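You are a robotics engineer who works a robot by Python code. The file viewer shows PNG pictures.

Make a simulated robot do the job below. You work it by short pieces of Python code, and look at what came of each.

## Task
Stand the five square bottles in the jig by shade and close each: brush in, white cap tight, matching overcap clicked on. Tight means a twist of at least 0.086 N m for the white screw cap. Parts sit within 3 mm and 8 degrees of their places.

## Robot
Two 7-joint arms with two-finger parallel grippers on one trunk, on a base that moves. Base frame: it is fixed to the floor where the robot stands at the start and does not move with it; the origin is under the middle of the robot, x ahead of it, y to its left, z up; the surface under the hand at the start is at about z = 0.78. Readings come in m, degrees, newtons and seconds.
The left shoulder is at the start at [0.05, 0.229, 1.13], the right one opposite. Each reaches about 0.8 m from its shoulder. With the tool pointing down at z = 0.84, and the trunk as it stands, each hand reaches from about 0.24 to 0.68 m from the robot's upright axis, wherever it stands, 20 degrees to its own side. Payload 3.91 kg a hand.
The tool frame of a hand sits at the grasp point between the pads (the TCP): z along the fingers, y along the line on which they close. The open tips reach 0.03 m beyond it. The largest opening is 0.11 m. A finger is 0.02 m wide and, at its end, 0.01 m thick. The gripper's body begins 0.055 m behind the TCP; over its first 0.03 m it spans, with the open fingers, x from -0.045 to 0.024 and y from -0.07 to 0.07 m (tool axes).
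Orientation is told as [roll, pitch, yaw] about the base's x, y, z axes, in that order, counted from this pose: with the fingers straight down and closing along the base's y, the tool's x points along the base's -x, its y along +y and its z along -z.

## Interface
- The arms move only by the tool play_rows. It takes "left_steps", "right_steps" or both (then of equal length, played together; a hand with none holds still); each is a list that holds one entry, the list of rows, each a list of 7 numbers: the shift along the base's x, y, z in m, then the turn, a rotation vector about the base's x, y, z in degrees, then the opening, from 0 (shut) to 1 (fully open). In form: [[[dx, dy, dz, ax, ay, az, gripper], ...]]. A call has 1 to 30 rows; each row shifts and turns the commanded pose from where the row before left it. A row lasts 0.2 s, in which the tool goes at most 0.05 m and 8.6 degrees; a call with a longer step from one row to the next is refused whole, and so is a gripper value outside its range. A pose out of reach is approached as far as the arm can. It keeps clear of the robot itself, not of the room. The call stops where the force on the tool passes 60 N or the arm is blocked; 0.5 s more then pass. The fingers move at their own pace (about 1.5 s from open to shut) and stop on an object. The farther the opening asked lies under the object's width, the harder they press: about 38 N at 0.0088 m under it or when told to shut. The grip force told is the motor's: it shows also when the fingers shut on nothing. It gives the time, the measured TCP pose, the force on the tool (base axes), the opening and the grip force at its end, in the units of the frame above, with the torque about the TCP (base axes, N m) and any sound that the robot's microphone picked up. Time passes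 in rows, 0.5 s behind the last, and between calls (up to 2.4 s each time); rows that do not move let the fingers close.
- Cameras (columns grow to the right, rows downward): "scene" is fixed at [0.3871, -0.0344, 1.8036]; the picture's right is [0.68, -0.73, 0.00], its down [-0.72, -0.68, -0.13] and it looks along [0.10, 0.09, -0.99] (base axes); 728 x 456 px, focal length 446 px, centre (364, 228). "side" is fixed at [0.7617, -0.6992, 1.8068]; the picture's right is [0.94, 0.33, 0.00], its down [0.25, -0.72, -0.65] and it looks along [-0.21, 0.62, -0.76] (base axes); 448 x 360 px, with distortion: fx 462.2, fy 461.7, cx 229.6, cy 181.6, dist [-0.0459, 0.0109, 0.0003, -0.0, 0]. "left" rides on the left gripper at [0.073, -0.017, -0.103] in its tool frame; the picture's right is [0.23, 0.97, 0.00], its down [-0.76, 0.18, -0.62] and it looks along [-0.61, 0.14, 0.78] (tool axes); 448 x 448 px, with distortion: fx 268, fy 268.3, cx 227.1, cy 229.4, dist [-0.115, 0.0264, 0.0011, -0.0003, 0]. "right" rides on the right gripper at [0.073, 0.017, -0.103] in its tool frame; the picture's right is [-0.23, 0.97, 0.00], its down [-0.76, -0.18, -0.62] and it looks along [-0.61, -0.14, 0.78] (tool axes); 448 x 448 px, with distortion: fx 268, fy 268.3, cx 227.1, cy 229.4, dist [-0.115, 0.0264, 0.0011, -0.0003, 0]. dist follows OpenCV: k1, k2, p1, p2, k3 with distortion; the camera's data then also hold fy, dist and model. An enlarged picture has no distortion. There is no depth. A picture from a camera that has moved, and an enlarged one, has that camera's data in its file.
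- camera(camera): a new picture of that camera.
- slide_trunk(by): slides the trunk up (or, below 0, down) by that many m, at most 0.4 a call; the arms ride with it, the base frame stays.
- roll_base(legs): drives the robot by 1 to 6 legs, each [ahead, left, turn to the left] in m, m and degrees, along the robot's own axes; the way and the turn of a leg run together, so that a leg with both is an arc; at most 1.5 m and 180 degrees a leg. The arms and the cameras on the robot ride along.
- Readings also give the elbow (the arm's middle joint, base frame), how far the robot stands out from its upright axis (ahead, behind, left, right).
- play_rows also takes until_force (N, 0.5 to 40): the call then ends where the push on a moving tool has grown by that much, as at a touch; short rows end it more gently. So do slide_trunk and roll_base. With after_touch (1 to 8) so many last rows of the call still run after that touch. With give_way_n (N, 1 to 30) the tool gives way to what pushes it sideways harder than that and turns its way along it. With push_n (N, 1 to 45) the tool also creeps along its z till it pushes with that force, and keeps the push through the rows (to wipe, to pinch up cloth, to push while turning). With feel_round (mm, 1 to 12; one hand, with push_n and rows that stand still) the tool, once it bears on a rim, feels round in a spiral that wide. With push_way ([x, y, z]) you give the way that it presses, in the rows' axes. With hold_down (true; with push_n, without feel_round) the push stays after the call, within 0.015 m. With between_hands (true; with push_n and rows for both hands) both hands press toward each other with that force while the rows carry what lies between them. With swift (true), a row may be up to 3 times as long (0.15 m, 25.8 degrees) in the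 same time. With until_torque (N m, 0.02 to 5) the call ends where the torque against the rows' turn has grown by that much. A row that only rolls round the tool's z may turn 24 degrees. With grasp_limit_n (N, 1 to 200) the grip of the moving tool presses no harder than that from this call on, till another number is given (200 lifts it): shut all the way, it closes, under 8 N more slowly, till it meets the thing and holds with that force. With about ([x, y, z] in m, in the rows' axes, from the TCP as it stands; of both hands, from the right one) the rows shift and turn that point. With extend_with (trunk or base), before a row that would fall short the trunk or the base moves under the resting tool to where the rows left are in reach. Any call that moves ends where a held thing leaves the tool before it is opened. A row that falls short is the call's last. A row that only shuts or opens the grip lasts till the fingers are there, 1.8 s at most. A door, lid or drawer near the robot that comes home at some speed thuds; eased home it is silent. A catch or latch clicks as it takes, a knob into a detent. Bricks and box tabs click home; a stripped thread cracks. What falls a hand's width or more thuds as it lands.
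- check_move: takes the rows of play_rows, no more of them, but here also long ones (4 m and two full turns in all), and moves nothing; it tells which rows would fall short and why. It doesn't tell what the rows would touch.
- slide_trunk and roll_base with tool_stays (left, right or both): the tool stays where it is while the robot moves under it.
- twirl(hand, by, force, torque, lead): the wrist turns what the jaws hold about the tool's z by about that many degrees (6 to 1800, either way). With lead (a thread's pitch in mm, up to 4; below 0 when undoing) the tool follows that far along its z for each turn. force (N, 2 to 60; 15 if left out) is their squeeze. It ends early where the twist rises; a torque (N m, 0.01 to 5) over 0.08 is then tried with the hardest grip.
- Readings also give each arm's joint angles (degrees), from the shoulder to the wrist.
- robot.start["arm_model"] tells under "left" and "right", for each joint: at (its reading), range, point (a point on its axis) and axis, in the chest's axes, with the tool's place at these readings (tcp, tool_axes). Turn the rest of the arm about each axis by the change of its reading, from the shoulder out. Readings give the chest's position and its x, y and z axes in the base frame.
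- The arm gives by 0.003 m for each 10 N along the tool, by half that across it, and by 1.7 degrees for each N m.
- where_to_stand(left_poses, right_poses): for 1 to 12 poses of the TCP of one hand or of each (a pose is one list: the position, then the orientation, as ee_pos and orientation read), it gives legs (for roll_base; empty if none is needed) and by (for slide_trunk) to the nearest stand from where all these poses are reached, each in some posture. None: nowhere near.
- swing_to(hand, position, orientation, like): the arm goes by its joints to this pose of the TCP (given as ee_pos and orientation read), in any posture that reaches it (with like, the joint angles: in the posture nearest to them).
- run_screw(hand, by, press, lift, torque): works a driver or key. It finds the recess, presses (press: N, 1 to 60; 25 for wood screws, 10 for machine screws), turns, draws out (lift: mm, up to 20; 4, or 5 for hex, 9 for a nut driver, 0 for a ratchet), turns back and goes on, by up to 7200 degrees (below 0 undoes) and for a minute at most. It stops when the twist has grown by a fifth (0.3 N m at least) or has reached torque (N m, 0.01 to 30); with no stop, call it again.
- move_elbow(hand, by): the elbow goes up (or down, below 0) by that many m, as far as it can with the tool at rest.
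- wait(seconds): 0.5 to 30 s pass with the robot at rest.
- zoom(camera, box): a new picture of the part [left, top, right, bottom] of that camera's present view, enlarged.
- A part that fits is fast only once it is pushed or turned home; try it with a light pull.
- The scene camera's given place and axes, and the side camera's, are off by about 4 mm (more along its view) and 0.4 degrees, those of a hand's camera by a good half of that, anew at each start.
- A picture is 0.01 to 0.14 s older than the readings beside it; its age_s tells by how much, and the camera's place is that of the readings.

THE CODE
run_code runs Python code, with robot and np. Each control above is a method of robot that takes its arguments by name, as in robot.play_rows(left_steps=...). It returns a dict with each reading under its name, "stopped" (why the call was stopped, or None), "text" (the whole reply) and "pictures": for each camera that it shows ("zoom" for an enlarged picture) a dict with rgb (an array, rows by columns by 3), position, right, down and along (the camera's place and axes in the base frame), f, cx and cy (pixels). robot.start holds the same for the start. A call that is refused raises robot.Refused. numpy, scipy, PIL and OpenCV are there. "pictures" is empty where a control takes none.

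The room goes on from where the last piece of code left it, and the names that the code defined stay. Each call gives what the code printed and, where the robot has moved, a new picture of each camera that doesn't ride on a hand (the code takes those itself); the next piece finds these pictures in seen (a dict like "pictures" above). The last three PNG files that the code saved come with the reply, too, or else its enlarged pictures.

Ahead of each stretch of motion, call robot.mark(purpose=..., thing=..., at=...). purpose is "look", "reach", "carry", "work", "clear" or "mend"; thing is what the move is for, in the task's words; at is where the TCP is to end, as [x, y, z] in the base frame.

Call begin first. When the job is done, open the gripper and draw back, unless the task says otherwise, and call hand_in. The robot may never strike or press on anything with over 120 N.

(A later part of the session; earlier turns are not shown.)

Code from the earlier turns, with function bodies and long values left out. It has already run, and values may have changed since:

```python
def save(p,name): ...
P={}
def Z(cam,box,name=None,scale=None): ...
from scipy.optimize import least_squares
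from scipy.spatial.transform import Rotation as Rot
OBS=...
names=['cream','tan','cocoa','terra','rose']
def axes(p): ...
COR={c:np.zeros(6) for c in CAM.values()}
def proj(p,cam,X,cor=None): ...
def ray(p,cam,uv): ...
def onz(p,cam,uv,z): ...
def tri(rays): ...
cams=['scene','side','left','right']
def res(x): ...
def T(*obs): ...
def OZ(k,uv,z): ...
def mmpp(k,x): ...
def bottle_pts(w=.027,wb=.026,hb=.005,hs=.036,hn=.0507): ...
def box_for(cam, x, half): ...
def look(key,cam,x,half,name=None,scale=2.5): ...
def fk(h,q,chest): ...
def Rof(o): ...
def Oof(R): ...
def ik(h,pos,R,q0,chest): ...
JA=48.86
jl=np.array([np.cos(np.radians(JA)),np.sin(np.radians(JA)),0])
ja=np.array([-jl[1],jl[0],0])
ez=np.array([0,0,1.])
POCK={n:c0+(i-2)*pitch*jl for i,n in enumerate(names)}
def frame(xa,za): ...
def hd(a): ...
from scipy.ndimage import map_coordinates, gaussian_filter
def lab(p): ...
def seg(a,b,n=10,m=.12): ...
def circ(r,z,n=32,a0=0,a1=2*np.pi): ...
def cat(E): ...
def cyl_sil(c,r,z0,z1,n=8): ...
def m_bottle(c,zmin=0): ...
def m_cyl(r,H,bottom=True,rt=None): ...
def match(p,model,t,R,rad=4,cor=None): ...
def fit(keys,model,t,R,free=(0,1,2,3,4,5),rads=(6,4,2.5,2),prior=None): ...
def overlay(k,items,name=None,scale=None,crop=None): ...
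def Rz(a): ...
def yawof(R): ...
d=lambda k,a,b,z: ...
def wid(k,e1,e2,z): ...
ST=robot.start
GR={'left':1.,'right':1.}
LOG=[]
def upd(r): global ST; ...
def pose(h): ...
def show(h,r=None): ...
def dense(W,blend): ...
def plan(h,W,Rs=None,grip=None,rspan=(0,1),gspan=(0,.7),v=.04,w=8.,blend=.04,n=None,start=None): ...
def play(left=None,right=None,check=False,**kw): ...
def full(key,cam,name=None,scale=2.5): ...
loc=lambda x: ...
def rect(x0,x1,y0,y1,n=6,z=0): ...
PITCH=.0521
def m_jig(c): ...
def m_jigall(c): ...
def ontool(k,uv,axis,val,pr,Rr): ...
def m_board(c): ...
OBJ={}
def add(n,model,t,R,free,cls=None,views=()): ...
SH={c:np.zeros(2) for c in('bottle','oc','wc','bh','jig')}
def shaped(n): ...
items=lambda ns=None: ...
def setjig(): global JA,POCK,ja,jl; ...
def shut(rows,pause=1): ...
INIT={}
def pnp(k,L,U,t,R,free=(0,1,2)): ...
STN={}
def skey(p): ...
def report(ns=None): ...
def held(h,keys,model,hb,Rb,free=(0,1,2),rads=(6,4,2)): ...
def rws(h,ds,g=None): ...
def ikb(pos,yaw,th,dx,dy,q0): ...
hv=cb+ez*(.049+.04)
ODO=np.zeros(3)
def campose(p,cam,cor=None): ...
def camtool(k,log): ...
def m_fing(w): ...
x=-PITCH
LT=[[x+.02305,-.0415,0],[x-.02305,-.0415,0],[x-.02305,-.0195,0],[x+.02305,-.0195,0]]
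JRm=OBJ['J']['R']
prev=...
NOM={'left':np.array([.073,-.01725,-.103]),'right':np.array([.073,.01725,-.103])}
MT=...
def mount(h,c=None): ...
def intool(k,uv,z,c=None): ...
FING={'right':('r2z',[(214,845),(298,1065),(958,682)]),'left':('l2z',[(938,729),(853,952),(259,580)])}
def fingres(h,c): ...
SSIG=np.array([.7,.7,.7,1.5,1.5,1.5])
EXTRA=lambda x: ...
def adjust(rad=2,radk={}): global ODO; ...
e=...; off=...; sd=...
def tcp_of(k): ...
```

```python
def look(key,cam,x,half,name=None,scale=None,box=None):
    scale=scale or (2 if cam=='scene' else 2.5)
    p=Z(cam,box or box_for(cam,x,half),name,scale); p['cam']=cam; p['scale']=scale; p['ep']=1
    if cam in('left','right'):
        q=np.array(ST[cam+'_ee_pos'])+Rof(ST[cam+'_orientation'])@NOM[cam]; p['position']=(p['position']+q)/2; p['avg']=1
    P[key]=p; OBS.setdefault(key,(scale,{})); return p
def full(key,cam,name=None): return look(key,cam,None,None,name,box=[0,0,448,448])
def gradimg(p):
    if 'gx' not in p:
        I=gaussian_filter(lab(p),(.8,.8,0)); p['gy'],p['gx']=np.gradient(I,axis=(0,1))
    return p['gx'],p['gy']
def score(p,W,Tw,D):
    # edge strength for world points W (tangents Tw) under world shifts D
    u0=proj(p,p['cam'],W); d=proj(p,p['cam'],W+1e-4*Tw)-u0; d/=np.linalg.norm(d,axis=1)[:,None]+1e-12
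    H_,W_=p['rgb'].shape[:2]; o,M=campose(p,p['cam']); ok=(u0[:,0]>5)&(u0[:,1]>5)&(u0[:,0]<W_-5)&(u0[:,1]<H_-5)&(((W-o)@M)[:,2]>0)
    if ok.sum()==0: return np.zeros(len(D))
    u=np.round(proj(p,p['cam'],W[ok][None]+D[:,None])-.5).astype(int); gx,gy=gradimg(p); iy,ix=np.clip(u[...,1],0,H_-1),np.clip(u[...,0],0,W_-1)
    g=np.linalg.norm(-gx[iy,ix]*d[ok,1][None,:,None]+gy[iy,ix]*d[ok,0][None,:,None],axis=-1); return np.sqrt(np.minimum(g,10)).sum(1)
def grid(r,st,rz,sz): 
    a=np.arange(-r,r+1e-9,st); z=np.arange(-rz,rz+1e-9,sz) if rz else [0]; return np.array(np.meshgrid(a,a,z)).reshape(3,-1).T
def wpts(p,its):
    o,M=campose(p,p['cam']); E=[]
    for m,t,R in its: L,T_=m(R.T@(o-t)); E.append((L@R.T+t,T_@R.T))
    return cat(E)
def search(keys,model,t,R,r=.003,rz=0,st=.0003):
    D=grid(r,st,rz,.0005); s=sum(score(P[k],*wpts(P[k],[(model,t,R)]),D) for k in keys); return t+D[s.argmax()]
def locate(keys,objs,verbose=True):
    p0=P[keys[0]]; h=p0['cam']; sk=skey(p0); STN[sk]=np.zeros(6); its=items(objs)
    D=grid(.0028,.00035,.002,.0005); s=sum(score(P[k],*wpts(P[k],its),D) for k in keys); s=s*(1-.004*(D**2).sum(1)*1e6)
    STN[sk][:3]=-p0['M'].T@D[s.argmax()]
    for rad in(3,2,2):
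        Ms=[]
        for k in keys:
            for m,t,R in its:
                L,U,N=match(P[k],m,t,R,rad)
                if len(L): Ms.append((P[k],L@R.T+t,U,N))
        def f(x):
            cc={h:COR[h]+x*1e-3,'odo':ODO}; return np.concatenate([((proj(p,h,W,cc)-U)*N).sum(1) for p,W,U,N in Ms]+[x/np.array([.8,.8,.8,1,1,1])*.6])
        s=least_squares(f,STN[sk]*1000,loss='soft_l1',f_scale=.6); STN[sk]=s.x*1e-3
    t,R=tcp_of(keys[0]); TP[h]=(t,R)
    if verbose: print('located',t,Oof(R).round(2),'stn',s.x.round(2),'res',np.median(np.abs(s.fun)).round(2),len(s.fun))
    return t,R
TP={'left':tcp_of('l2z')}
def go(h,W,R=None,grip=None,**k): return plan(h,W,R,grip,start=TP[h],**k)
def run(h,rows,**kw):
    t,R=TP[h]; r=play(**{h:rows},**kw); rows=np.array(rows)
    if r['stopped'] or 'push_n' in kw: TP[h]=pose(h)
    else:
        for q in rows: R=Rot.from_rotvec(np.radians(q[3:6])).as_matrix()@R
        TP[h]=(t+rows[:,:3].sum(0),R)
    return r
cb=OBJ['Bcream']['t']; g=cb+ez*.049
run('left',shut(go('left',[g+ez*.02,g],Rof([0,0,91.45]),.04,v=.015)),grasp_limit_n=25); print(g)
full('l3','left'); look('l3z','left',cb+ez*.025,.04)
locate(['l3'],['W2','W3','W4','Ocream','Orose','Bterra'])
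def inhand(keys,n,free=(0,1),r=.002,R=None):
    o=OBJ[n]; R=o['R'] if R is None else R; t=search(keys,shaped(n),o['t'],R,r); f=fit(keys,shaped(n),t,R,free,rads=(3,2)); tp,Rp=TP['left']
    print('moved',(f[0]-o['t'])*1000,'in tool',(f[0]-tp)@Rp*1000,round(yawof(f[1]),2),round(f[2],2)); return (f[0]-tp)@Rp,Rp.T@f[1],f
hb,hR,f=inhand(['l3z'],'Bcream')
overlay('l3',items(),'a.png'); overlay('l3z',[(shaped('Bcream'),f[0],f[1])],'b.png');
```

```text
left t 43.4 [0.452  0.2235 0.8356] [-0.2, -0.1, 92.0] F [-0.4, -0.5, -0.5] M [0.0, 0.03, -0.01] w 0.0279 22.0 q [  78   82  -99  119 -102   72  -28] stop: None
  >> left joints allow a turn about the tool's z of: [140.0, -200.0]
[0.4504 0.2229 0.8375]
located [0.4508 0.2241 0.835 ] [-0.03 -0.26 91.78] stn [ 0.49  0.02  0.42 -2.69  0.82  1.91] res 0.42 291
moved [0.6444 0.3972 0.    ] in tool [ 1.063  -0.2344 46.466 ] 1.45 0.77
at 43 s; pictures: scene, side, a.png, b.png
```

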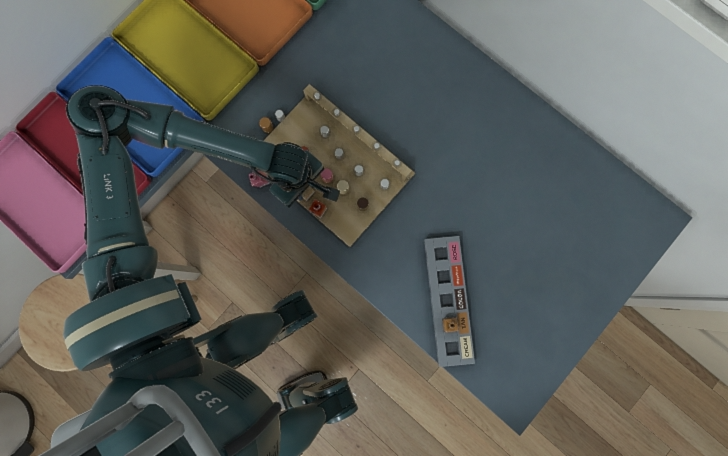

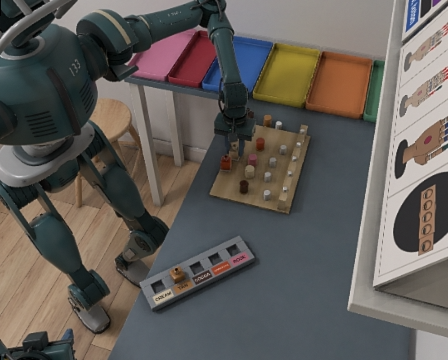

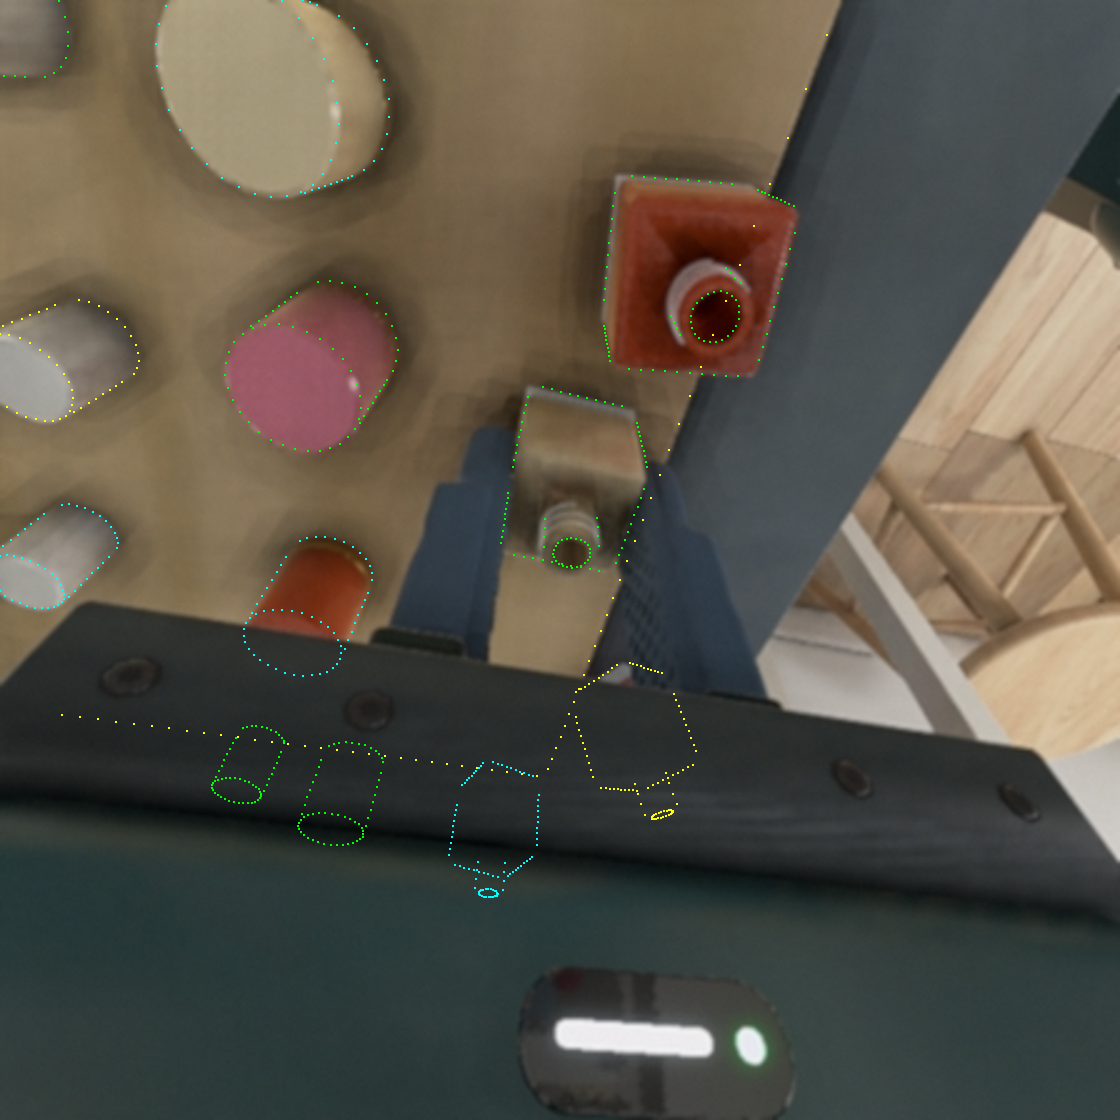

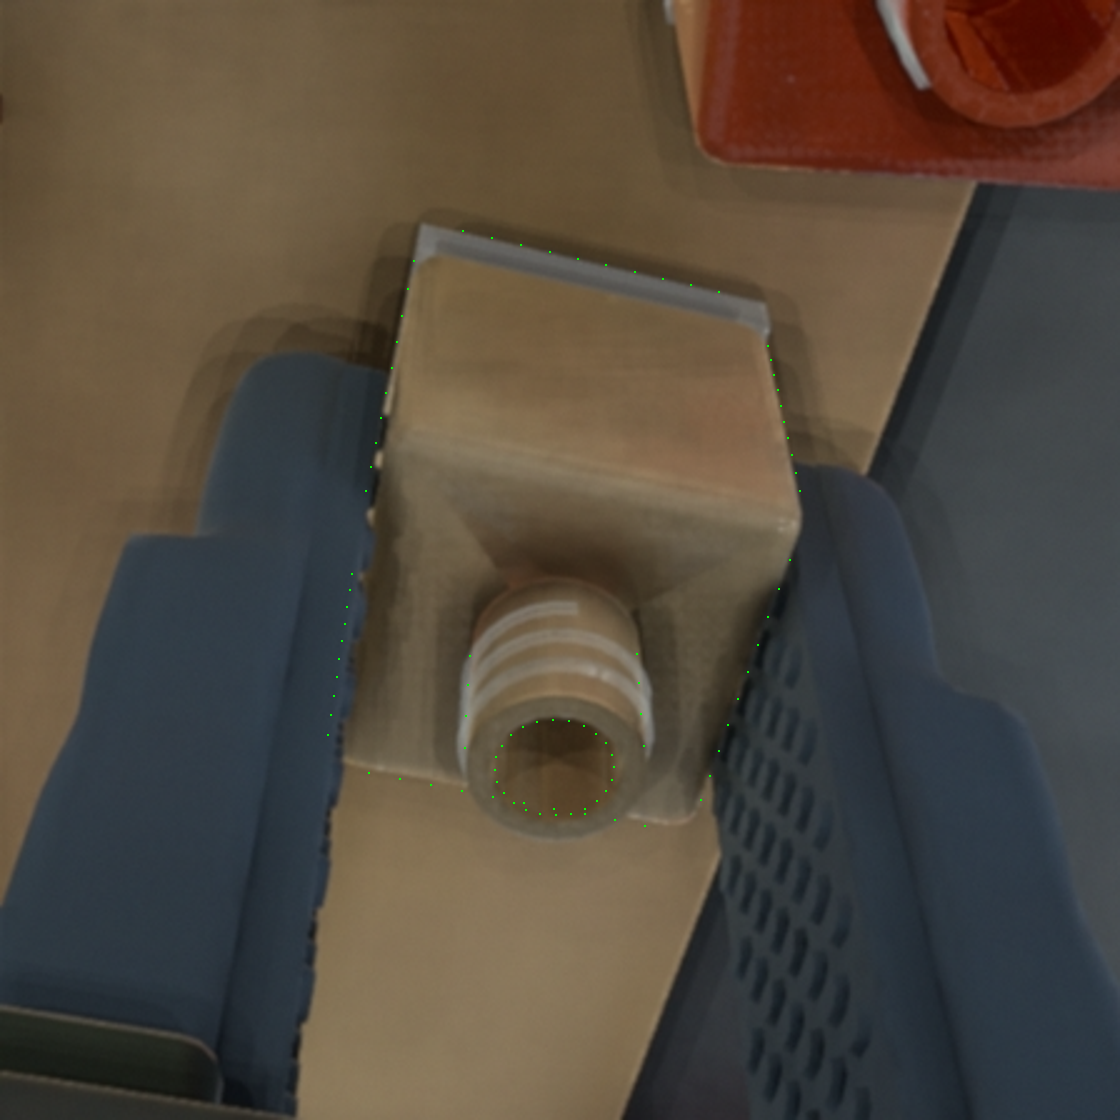

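```python
look('s11','side',POCK['tan']+ez*.02,.06); look('c11','scene',POCK['tan']+ez*.02,.05)
t=search(['s11','c11'],shaped('Btan'),POCK['tan']*[1,1,0]+ez*.7885,OBJ['J']['R'],.001,.002)
f=fit(['s11','c11'],lambda c:(lambda L,T_:(L*[1.01,1.01,.971],T_))(*m_bottle(c,.016)),t,OBJ['J']['R'],(0,1,2),rads=(3,2)); print('tan in pocket',(f[0]-POCK['tan'])@OBJ['J']['R']*1000,f[2])
OBJ['Btan_old']=OBJ.pop('Btan'); add('Btan',lambda c:m_bottle(c,.016),f[0],OBJ['J']['R'],(0,1,2),'bottle',['s11','c11'])
def hold(rows,n=2): z=np.zeros((n,7)); z[:,6]=rows[-1][6]; return np.r_[rows,z]
def carry(dst,R,ztop,thing,n_hold=2,v=.045):
    t=TP['left'][0]; robot.mark(purpose='carry',thing=thing,at=list(map(float,dst)))
    rows=hold(go('left',[np.r_[t[:2],ztop],np.r_[dst[:2],ztop],dst],R,rspan=(.12,.85),v=v,blend=.035),n_hold); return run('left',rows)
RJ=Rof([0,0,JA]); dst=POCK['cream']+ez*.005-RJ@hb
carry(dst,RJ,.915,'cream bottle'); print(dst)
full('l4','left'); look('l4z','left',POCK['cream']+ez*.015,.045); look('s4','side',POCK['cream']+ez*.02,.05)
overlay('l4',[(m_jigall,OBJ['J']['t'],OBJ['J']['R'])]+items(['Btan']),'a.png'); overlay('l4z',[(m_jigall,OBJ['J']['t'],OBJ['J']['R'])],'b.png');overlay('s4',[(m_jigall,OBJ['J']['t'],OBJ['J']['R'])],'c.png');
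```

```text
tan in pocket [  0.0608  -0.5215 -13.6877] 0.6427537225043913
left t 47.1 [ 0.4203 -0.2587  0.8549] [-0.1, 0.3, 48.6] F [0.1, 0.4, -0.1] M [0.01, 0.03, -0.04] w 0.0277 22.2 q [ 83  -7 -98  60 -92  80 -44] stop: None
  >> left joints allow a turn about the tool's z of: [120.0, -210.0]
[ 0.4196 -0.2544  0.8532]
at 47 s; pictures: scene, side, a.png, b.png, c.png
```

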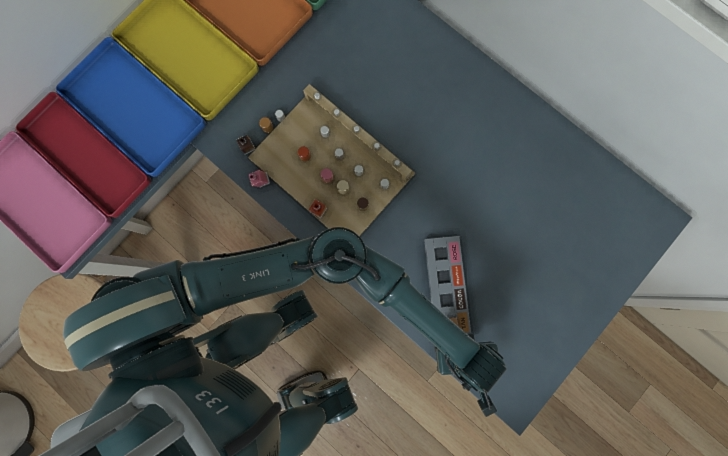

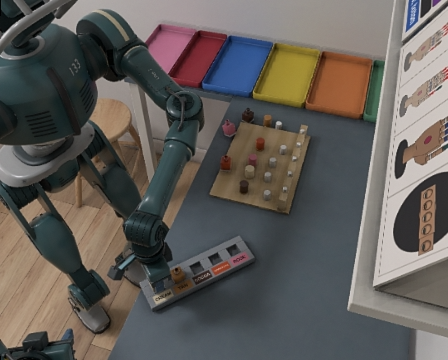

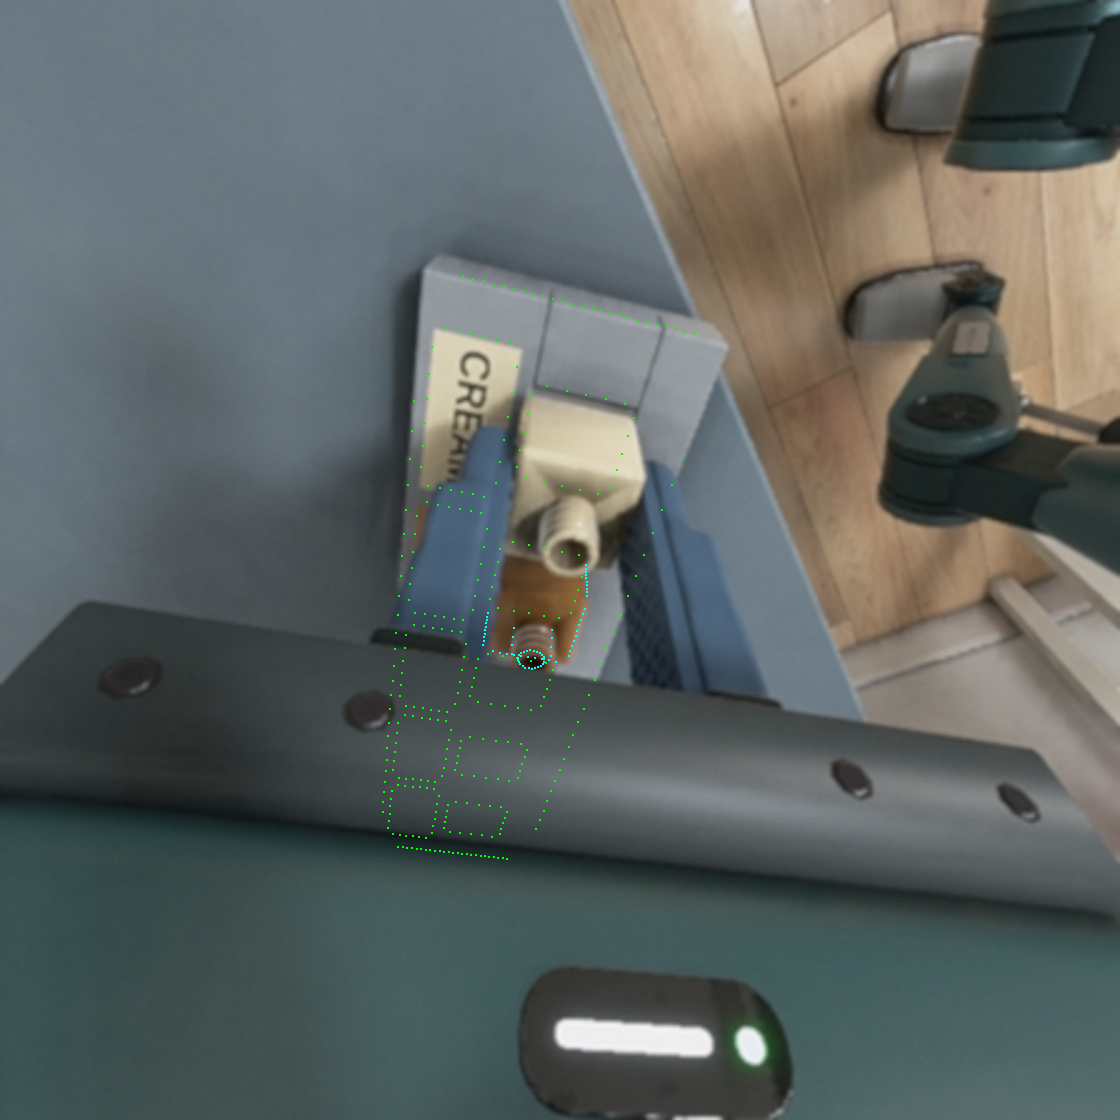

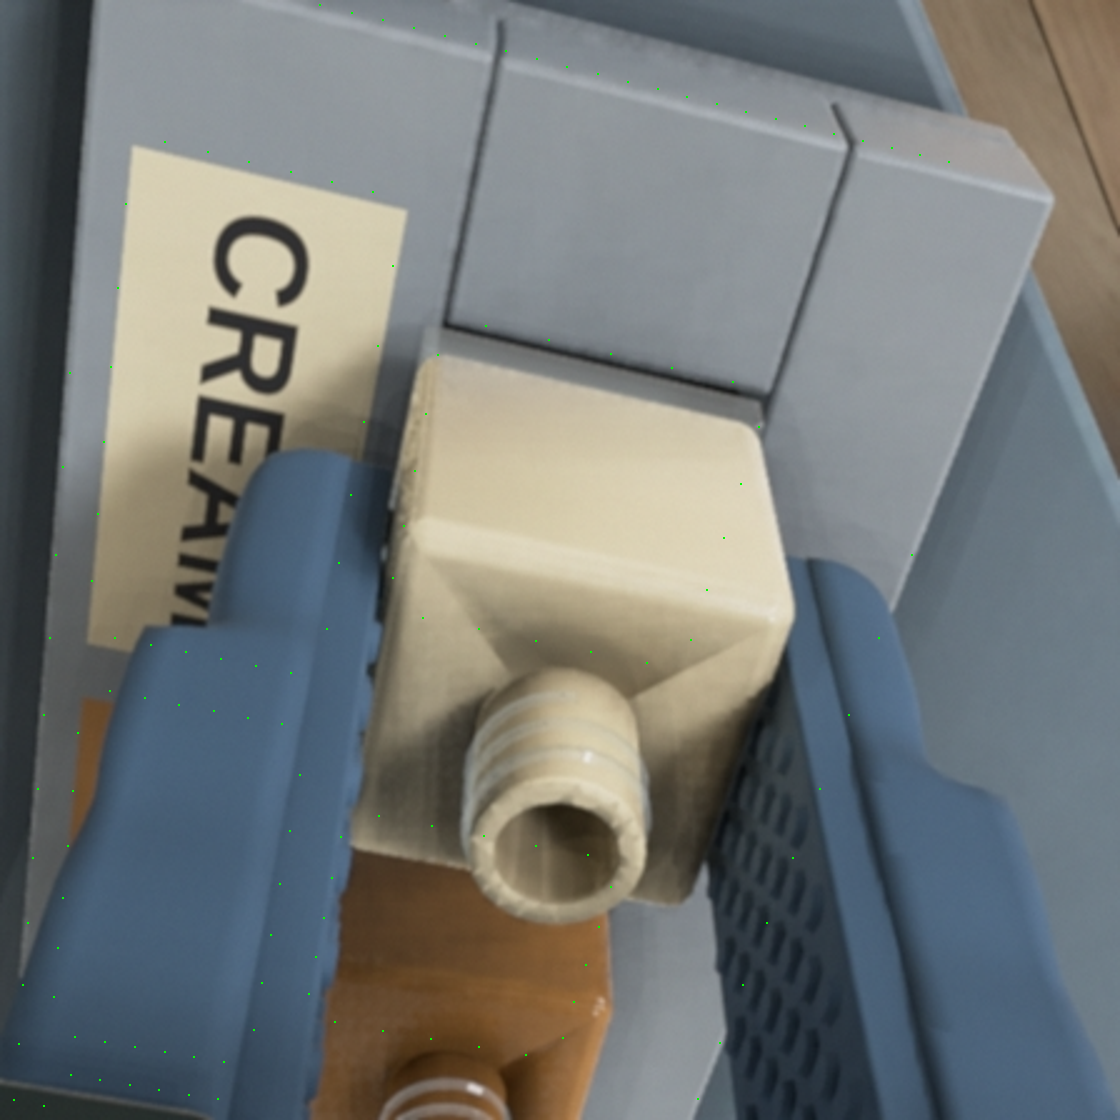

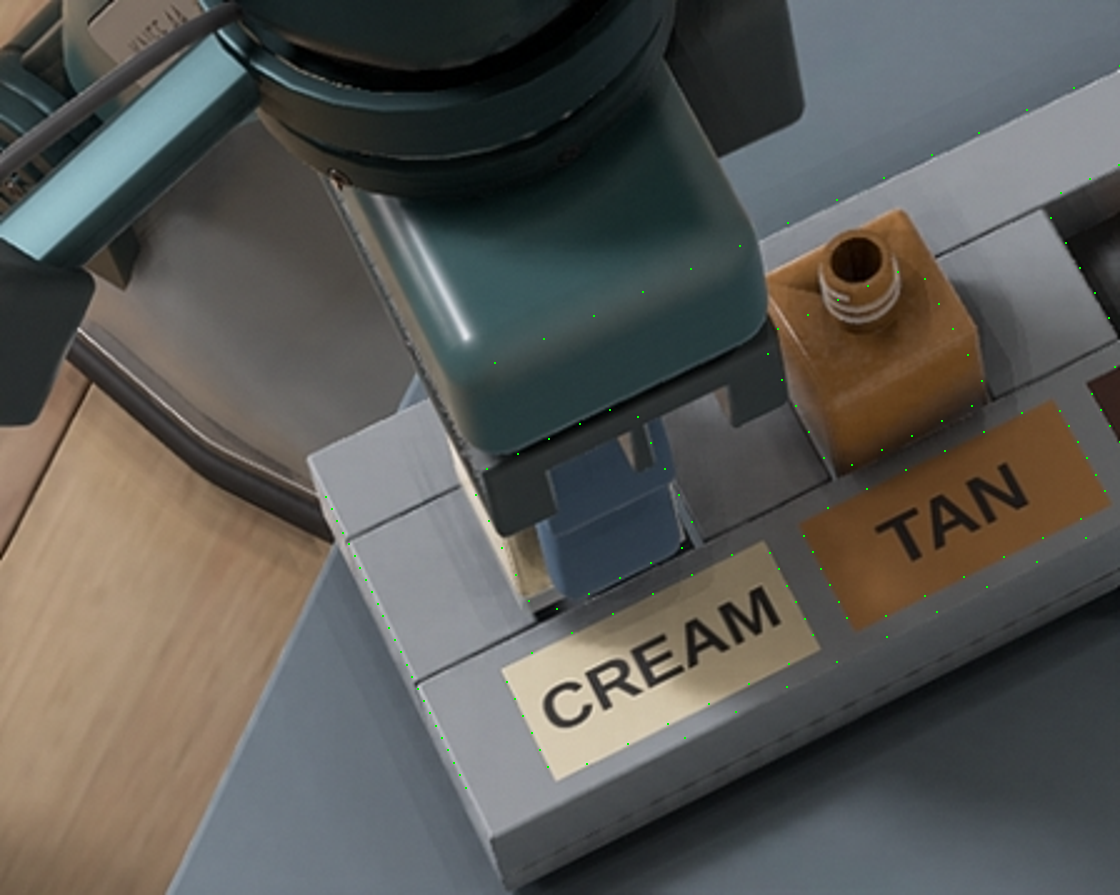

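```python
for l in LOG[-4:]: print(l['time'],l['chest position'],np.degrees(Rot.from_matrix(np.array(l['chest axes']).T).as_rotvec()),l['robot x, y, heading'])
CMD=TP['left']
def m_jigL(c):
    E=[]
    for i in range(5):
        x=(i-2)*PITCH; E+=rect(x-.02305,x+.02305,-.0415,-.0195,10)
    E+=rect(-.14,.14,-.0449,.0317,30,-.0005)
    return cat(E)
OBJ['JL']=dict(OBJ['J'],model=m_jigL,views=set())
locate(['l4z','l4'],['JL']); 
J=OBJ['J']; jloc=lambda x:(x-J['t'])@J['R']
def oz(k,uv,z): return onz(P[k],P[k]['cam'],np.array(uv)/P[k]['scale'],z)
print('label',[(jloc(oz('l4z',u,J['t'][2]))*1000).round(2) for u in[(133,146),(408,210),(88,642)]])
print('seams',[(jloc(oz('l4z',u,J['t'][2]-.0005))*1000).round(2) for u in[(497,60),(447,324),(851,148),(767,398),(1052,203)]])
tp,Rp=TP['left']; bt=tp+Rp@hb; print('bottle off',(bt-POCK['cream'])@J['R']*1000,'true-cmd',(tp-CMD[0])*1000)
overlay('l4z',[(m_jigall,J['t']-ez*.0005,J['R']),(shaped('Bcream'),bt,Rp@hR)],'b.png');
```

```text
37.5 [0.0009, 0.0007, 1.1334] [ -0.0175   0.0028 -20.6224] [0.0031, -0.0008, -20.7]
41.2 [-0.0004, 0.0007, 1.1356] [  0.       0.     -20.6513] [0.0031, -0.0008, -20.7]
43.4 [-0.0004, 0.0007, 1.1355] [  0.       0.     -20.6533] [0.0031, -0.0009, -20.8]
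47.1 [-0.0004, 0.0008, 1.1359] [  0.       0.     -20.6533] [0.0031, -0.0009, -20.8]
located [ 0.4206 -0.2577  0.8529] [ 0.36  0.34 48.73] stn [-1.66 -1.2   1.72  0.51  9.26 -0.66] res 0.49 255
label [array([-126.85,  -41.36,    0.  ]), array([-127.01,  -19.45,    0.  ]), array([-81.38, -41.05,   0.  ])]
seams [array([-139.49,  -14.93,   -0.5 ]), array([-118.44,  -14.52,   -0.5 ]), array([-139.66,   13.73,   -0.5 ]), array([-118.45,   13.57,   -0.5 ]), array([-139.4 ,   30.96,   -0.5 ])]
bottle off [-2.1342 -2.6379  4.6852] true-cmd [ 0.9607 -3.3276 -0.3214]
at 47 s; pictures: b.png
```

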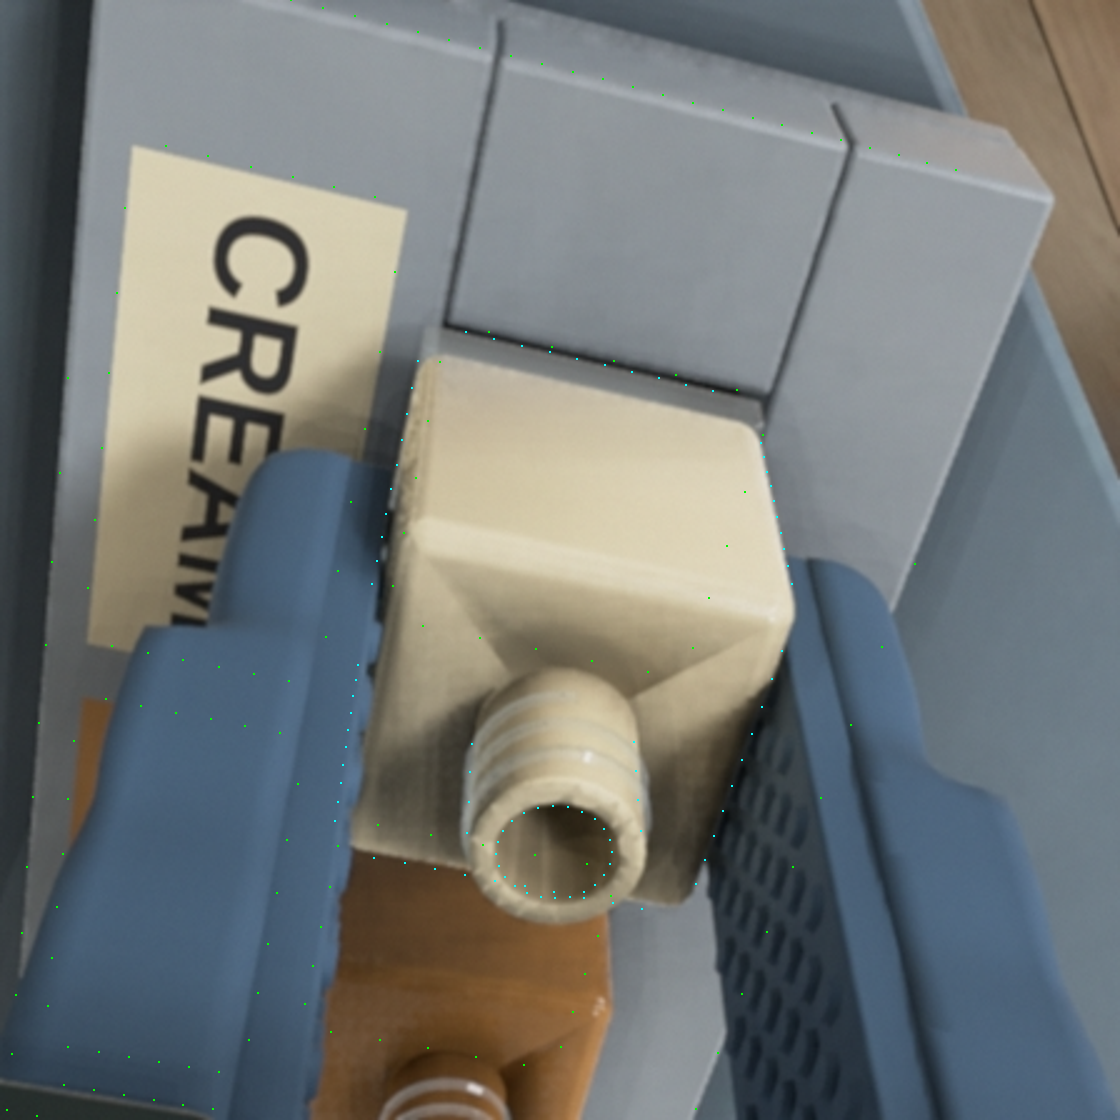

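```python
PY=-.0005
def setjig():
    global jl,ja,JA,POCK,J
    J=o=OBJ['J']; jl,ja=o['R'][:,0],o['R'][:,1]; JA=yawof(o['R']); POCK={n:o['t']+(i-2)*PITCH*(1+SH['jig'][0])*jl+PY*ja for i,n in enumerate(names)}
    OBJ['JL']=dict(o,model=m_jigL,views=set())
def m_jigL(c):
    E=[]
    for i in range(5):
        x=(i-2)*PITCH; E+=rect(x-.02305,x+.02305,-.0415,-.0195,12)
    E+=[seg([-.1395,-.0450,-.0005],[.1395,-.0450,-.0005],40,.02),seg([-.1395,.0311,-.0005],[.1395,.0311,-.0005],40,.02)]
    return cat(E)
setjig()
def visible(p,W):
    # drop points hidden by the hand itself (fingers, body) or a held part on the tool axis
    h=p['cam']; o,M=campose(p,h); om,Mm=mount(h); R=M@Mm.T; t=o-R@om; q=(W-t)@R; d=q-om; ok=np.ones(len(W),bool); w=p.get('w',.03)
    for z in np.linspace(-.055,.05,22):
        s=(z-om[2])/d[:,2]; x=om+d*s[:,None]; front=(s<1)
        if z<=.031: ok&=~(front&(np.abs(x[:,0])<.0115+max(0,.015-z)*.1)&(np.abs(x[:,1])>w/2-.001)&(np.abs(x[:,1])<w/2+(.011 if z>.012 else .017)))
        if z==-.055: ok&=~(x[:,0]<.026)
        hd_=p.get('held')
        if hd_ and hd_[1]<=z<=hd_[2]: ok&=~(front&(np.abs(x[:,0])<hd_[0])&(np.abs(x[:,1])<hd_[0]))
    return ok
def locate(keys,objs,held=None,verbose=True):
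    p0=P[keys[0]]; h=p0['cam']; sk=skey(p0); STN[sk]=np.zeros(6); its=items(objs); s=0; D=grid(.0028,.00035,.002,.0005)
    for k in keys:
        P[k].setdefault('w',ST[h+'_gripper_width']); P[k]['held']=held; W,Tw=wpts(P[k],its); ok=visible(P[k],W); s=s+score(P[k],W[ok],Tw[ok],D)
    s=s*(1-.004*(D**2).sum(1)*1e6); STN[sk][:3]=-p0['M'].T@D[s.argmax()]
    for rad in(3,2,2):
        Ms=[]
        for k in keys:
            for m,t,R in its:
                L,U,N=match(P[k],m,t,R,rad)
                if len(L): W=L@R.T+t; ok=visible(P[k],W); Ms.append((P[k],W[ok],U[ok],N[ok]))
        def f(x):
            cc={h:COR[h]+x*1e-3,'odo':ODO}; return np.concatenate([((proj(p,h,W,cc)-U)*N).sum(1) for p,W,U,N in Ms])
        x=STN[sk]*1000; Pm=np.diag(1/np.array([.7,.7,.7,.8,.8,.8])**2)
        for _ in range(4):
            r=f(x); Jm=np.array([(f(x+e)-r)/1e-3 for e in np.eye(6)*1e-3]).T; w=1/(1+(r/.7)**2)/1.5**2
            H=(Jm*w[:,None]).T@Jm+Pm; x=x-np.linalg.solve(H,(Jm*w[:,None]).T@r+Pm@x)
        STN[sk]=x*1e-3
    t,R=tcp_of(keys[0]); TP[h]=(t,R)
    if verbose: print('located',t,Oof(R).round(2),'stn',x.round(2),'res',np.median(np.abs(r)).round(2),len(r))
    return t,R
HB=(.015,.005,.05)
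tp,Rp=locate(['l4z','l4'],['JL'],HB); print('bottle off',(tp+Rp@hb-POCK['cream'])@J['R']*1000)
print('seams',[(jloc(oz('l4z',u,J['t'][2]-.0005))*1000).round(2) for u in[(497,60),(447,324),(851,148),(767,398),(1052,203)]])
dst=POCK['cream']+ez*.0025-RJ@hb
run('left',go('left',[dst],RJ,n=2)); CMD=TP['left']
full('l5','left'); look('l5z','left',POCK['cream']+ez*.015,.045)
tp,Rp=locate(['l5z','l5'],['JL'],HB); print('bottle off',(tp+Rp@hb-POCK['cream'])@J['R']*1000,'true-cmd',(tp-CMD[0])*1000)
overlay('l5z',items(['JL'])+[(shaped('Bcream'),tp+Rp@hb,Rp@hR)],'b.png');
```

```text
located [ 0.4201 -0.2578  0.8537] [-0.02  0.23 48.37] stn [-0.15 -1.01  0.87  0.17 -0.02 -0.02] res 0.27 88
bottle off [-2.453  -2.1483  5.4839]
seams [array([-139.69,  -14.74,   -0.5 ]), array([-118.5 ,  -14.45,   -0.5 ]), array([-139.72,   14.03,   -0.5 ]), array([-118.4 ,   13.75,   -0.5 ]), array([-139.37,   31.29,   -0.5 ])]
left t 48.1 [ 0.4198 -0.2541  0.8507] [-0.1, -0.1, 48.4] F [0.0, 0.6, -0.6] M [-0.02, 0.01, 0.03] w 0.0277 21.6 q [ 83  -6 -98  62 -93  80 -43] stop: None
  >> left joints allow a turn about the tool's z of: [130.0, -210.0]
located [ 0.4194 -0.2534  0.8503] [-0.14 -0.19 48.49] stn [ 0.16 -0.59  0.84  0.08  0.02  0.02] res 0.21 109
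bottle off [0.7522 1.2008 2.1188] true-cmd [-0.5901  1.3163 -0.3786]
at 48 s; pictures: scene, side, b.png
```

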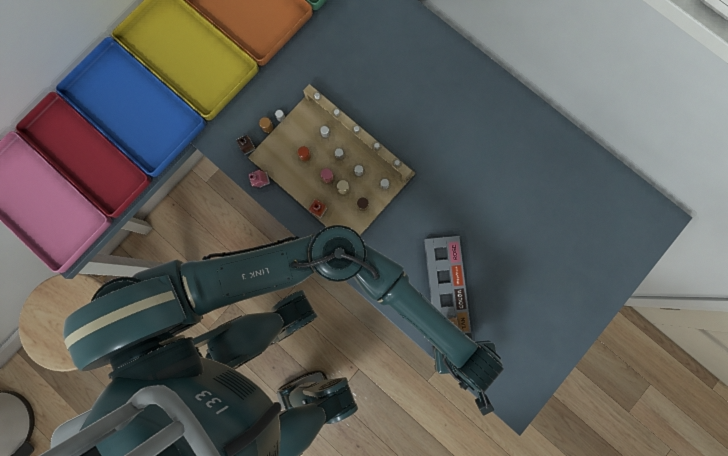

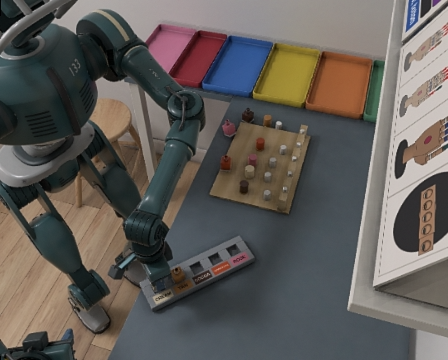

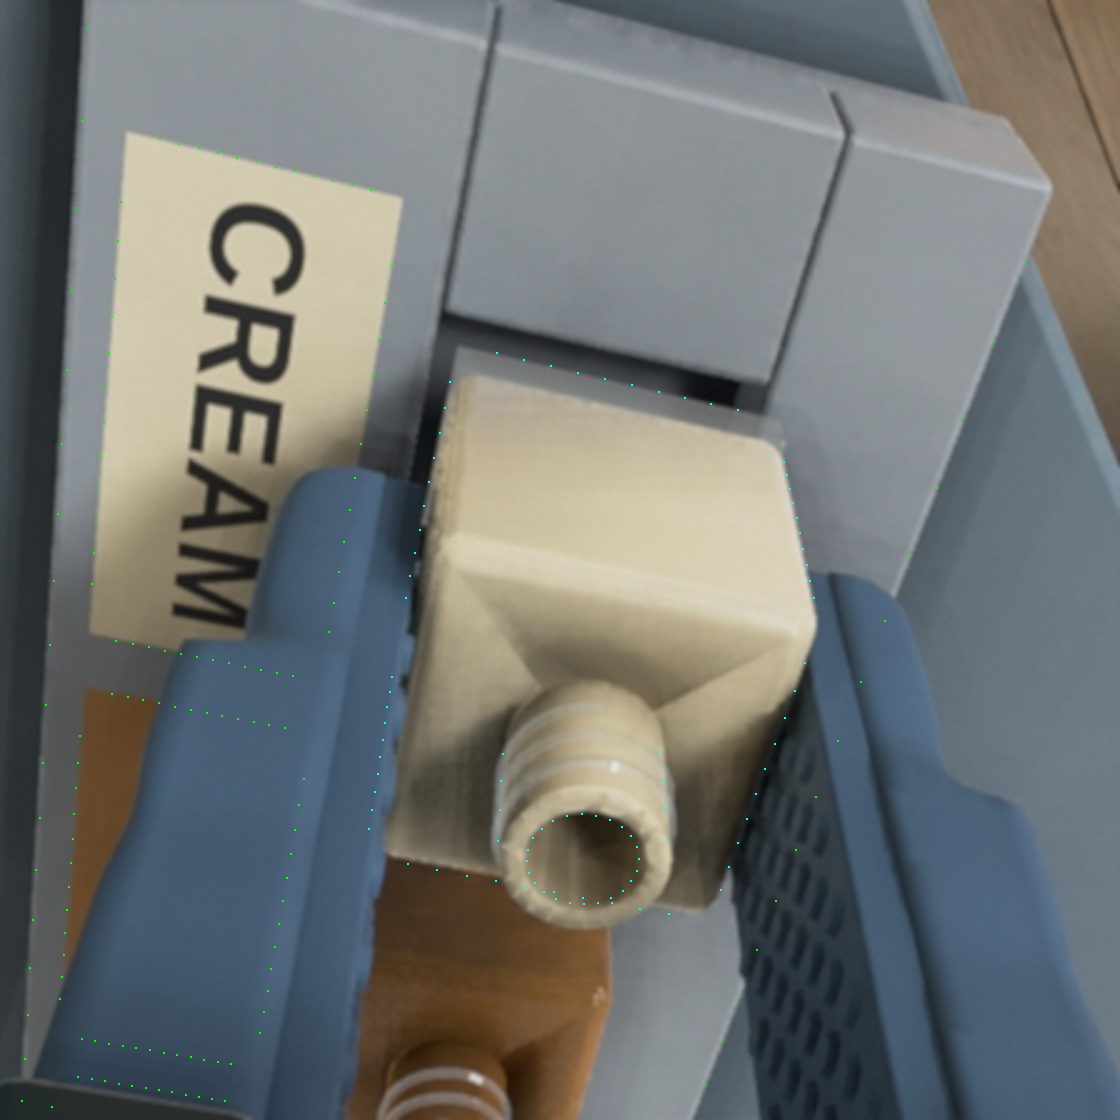

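```python
tp0=TP['left'][0]; ST0=ST
full('l6','left'); look('l6z','left',POCK['cream']+ez*.015,.045)
print(np.abs(P['l6z']['rgb'].astype(float)-P['l5z']['rgb']).mean(),P['l6z']['position'],P['l5z']['position'],P['l6z']['age_s'])
tp,Rp=locate(['l6z','l6'],['JL'],HB); print('bottle off',(tp+Rp@hb-POCK['cream'])@J['R']*1000)
```

```text
1.516365725977891 [ 0.3836 -0.3197  0.9542] [ 0.3836 -0.3197  0.9542] 0.088
located [ 0.4194 -0.2534  0.8503] [-0.14 -0.19 48.49] stn [ 0.17 -0.59  0.85  0.08  0.02  0.02] res 0.21 109
bottle off [0.7567 1.2047 2.1056]
at 48 s; pictures: 135_zoom.png, 137_zoom.png
```

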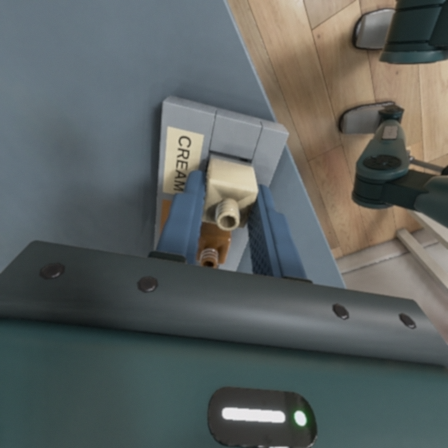

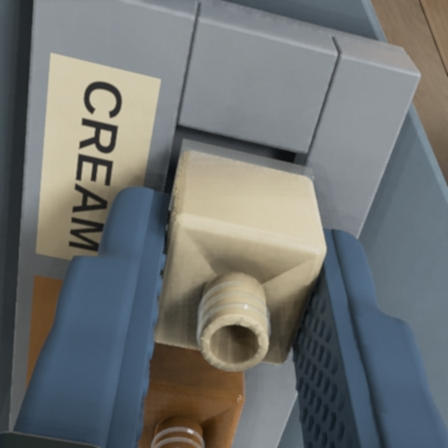

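```python
def seat(off_,push=7,n=7,gain=.85):
    d_=-off_*gain; d_[2]=0; z0=TP['left'][0][2]
    r=run('left',rws('left',[d_]+[ez*0]*n),push_n=push); print('sank',round((z0-ST['left_ee_pos'][2])*1000,1)); return r
seat(tp+Rp@hb-POCK['cream'])
full('l7','left'); look('l7z','left',POCK['cream']+ez*.01,.045)
tp,Rp=locate(['l7z','l7'],['JL'],HB); print('bottle off',(tp+Rp@hb-POCK['cream'])@J['R']*1000)
overlay('l7z',items(['JL'])+[(shaped('Bcream'),tp+Rp@hb,Rp@hR)],'b.png');
```

```text
left t 49.9 [ 0.4204 -0.2556  0.8348] [-0.2, 0.0, 48.4] F [-0.2, 0.6, 8.5] M [0.04, 0.06, 0.01] w 0.0277 21.9 q [ 81  -7 -99  60 -94  78 -44] stop: None
  >> left joints allow a turn about the tool's z of: [120.0, -210.0]
sank 15.5
located [ 0.4201 -0.2543  0.8336] [-0.25 -0.08 48.44] stn [-0.12 -0.68  1.12  0.09  0.05 -0.09] res 0.23 88
bottle off [  0.4251  -0.028  -14.6062]
at 50 s; pictures: scene, side, b.png
```

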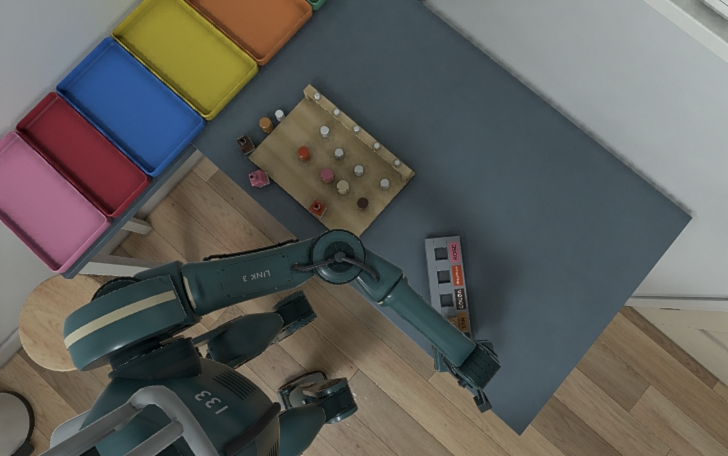

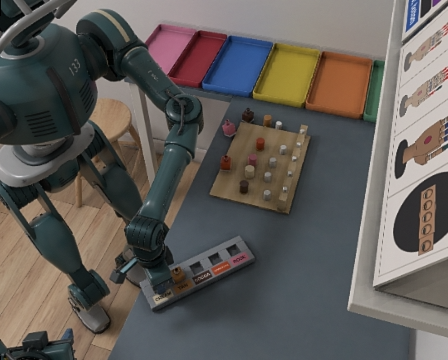

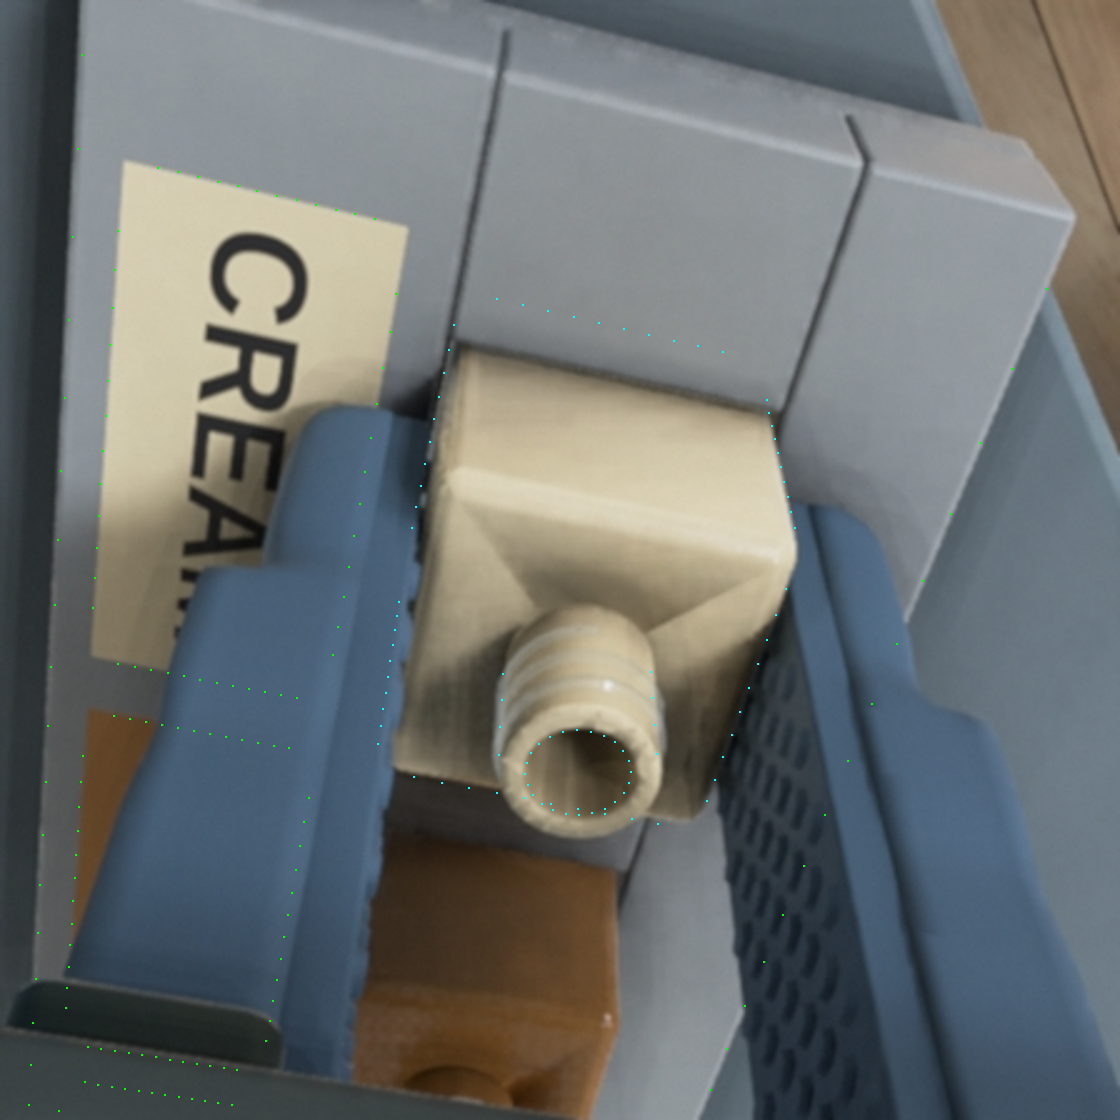

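```python
CM=[TP['left'][0].copy(),Rof([-.15,-.1,48.45])]
def go(W,R=None,grip=None,**k): return plan('left',W,R,grip,start=(CM[0],CM[1]),**k)
def run(rows,**kw):
    r=play(left=rows,**kw); rows=np.array(rows)
    if r['stopped'] or 'push_n' in kw: CM[0]=pose('left')[0]
    else: CM[0]=CM[0]+rows[:,:3].sum(0)
    if r['stopped'] and np.abs(rows[:,3:6]).max()>.2: CM[1]=pose('left')[1]
    else:
        for q in rows: CM[1]=Rot.from_rotvec(np.radians(q[3:6])).as_matrix()@CM[1]
    return r
def anchor(g=.75):
    e=TP['left'][0]-CM[0]; CM[0]=CM[0]+e*[g,g,max(g,.85)]; print('true-cmd',(e*1000).round(2))
def seat(off_,push=7,n=7,gain=.85,**kw):
    d_=-off_*gain; d_[2]=0; z0=TP['left'][0][2]
    r=run(rws('left',[d_]+[ez*0]*n),push_n=push,**kw); print('sank',round((z0-ST['left_ee_pos'][2])*1000,1)); return r
def placed(n,t):
    if 'B'+n in OBJ: OBJ['B'+n+'_old']=OBJ.pop('B'+n)
    add('B'+n,lambda c:m_bottle(c,.016),np.r_[t[:2],OBJ['Btan']['t'][2]],J['R'],(0,1,2),'bottle',[])
def release_to(hv,R,thing,w_open,w_next,ztop,at=None,v=.045):
    t=CM[0]; robot.mark(purpose='reach',thing=thing,at=list(map(float,hv if at is None else at)))
    GR['left']=w_open/.11; r0=rws('left',[ez*0])
    W=[np.r_[t[:2],ztop]]+([np.r_[hv[:2],ztop]] if ztop-hv[2]>.004 else [])+[hv]
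    return run(np.r_[r0,go(W,R,w_next,rspan=(.15,.9),gspan=(.2,.8),v=v,blend=.035)])
placed('cream',tp+Rp@hb)
o=OBJ['Bterra']; Rg=Rof([0,0,yawof(o['R'])+90]); g=o['t']+ez*.050
release_to(g+ez*.035,Rg,'terracotta bottle',.04,.046,.90,at=g)
full('l8','left'); look('l8z','left',o['t']+ez*.03,.045)
locate(['l8','l8z'],['W1','W2','W3','Ocream','Ococoa','Orose','Bterra','board']); anchor()
overlay('l8',items(['W1','W2','W3','Ocream','Ococoa','Orose','Bterra','board']),'a.png');
```

```text
left t 53.6 [0.441  0.1739 0.8704] [0.3, 0.2, 101.4] F [0.1, 0.4, 1.9] M [0.02, -0.05, -0.03] w 0.0455 0.0 q [  85   76 -100  123  -99   78  -10] stop: None
  >> left joints allow a turn about the tool's z of: [160.0, -180.0]
located [0.4412 0.1751 0.8703] [  0.33   0.09 101.25] stn [-0.38  0.31  0.26 -0.06  0.18  0.04] res 0.38 467
true-cmd [ 0.15  2.41 -3.23]
at 54 s; pictures: scene, side, a.png
```

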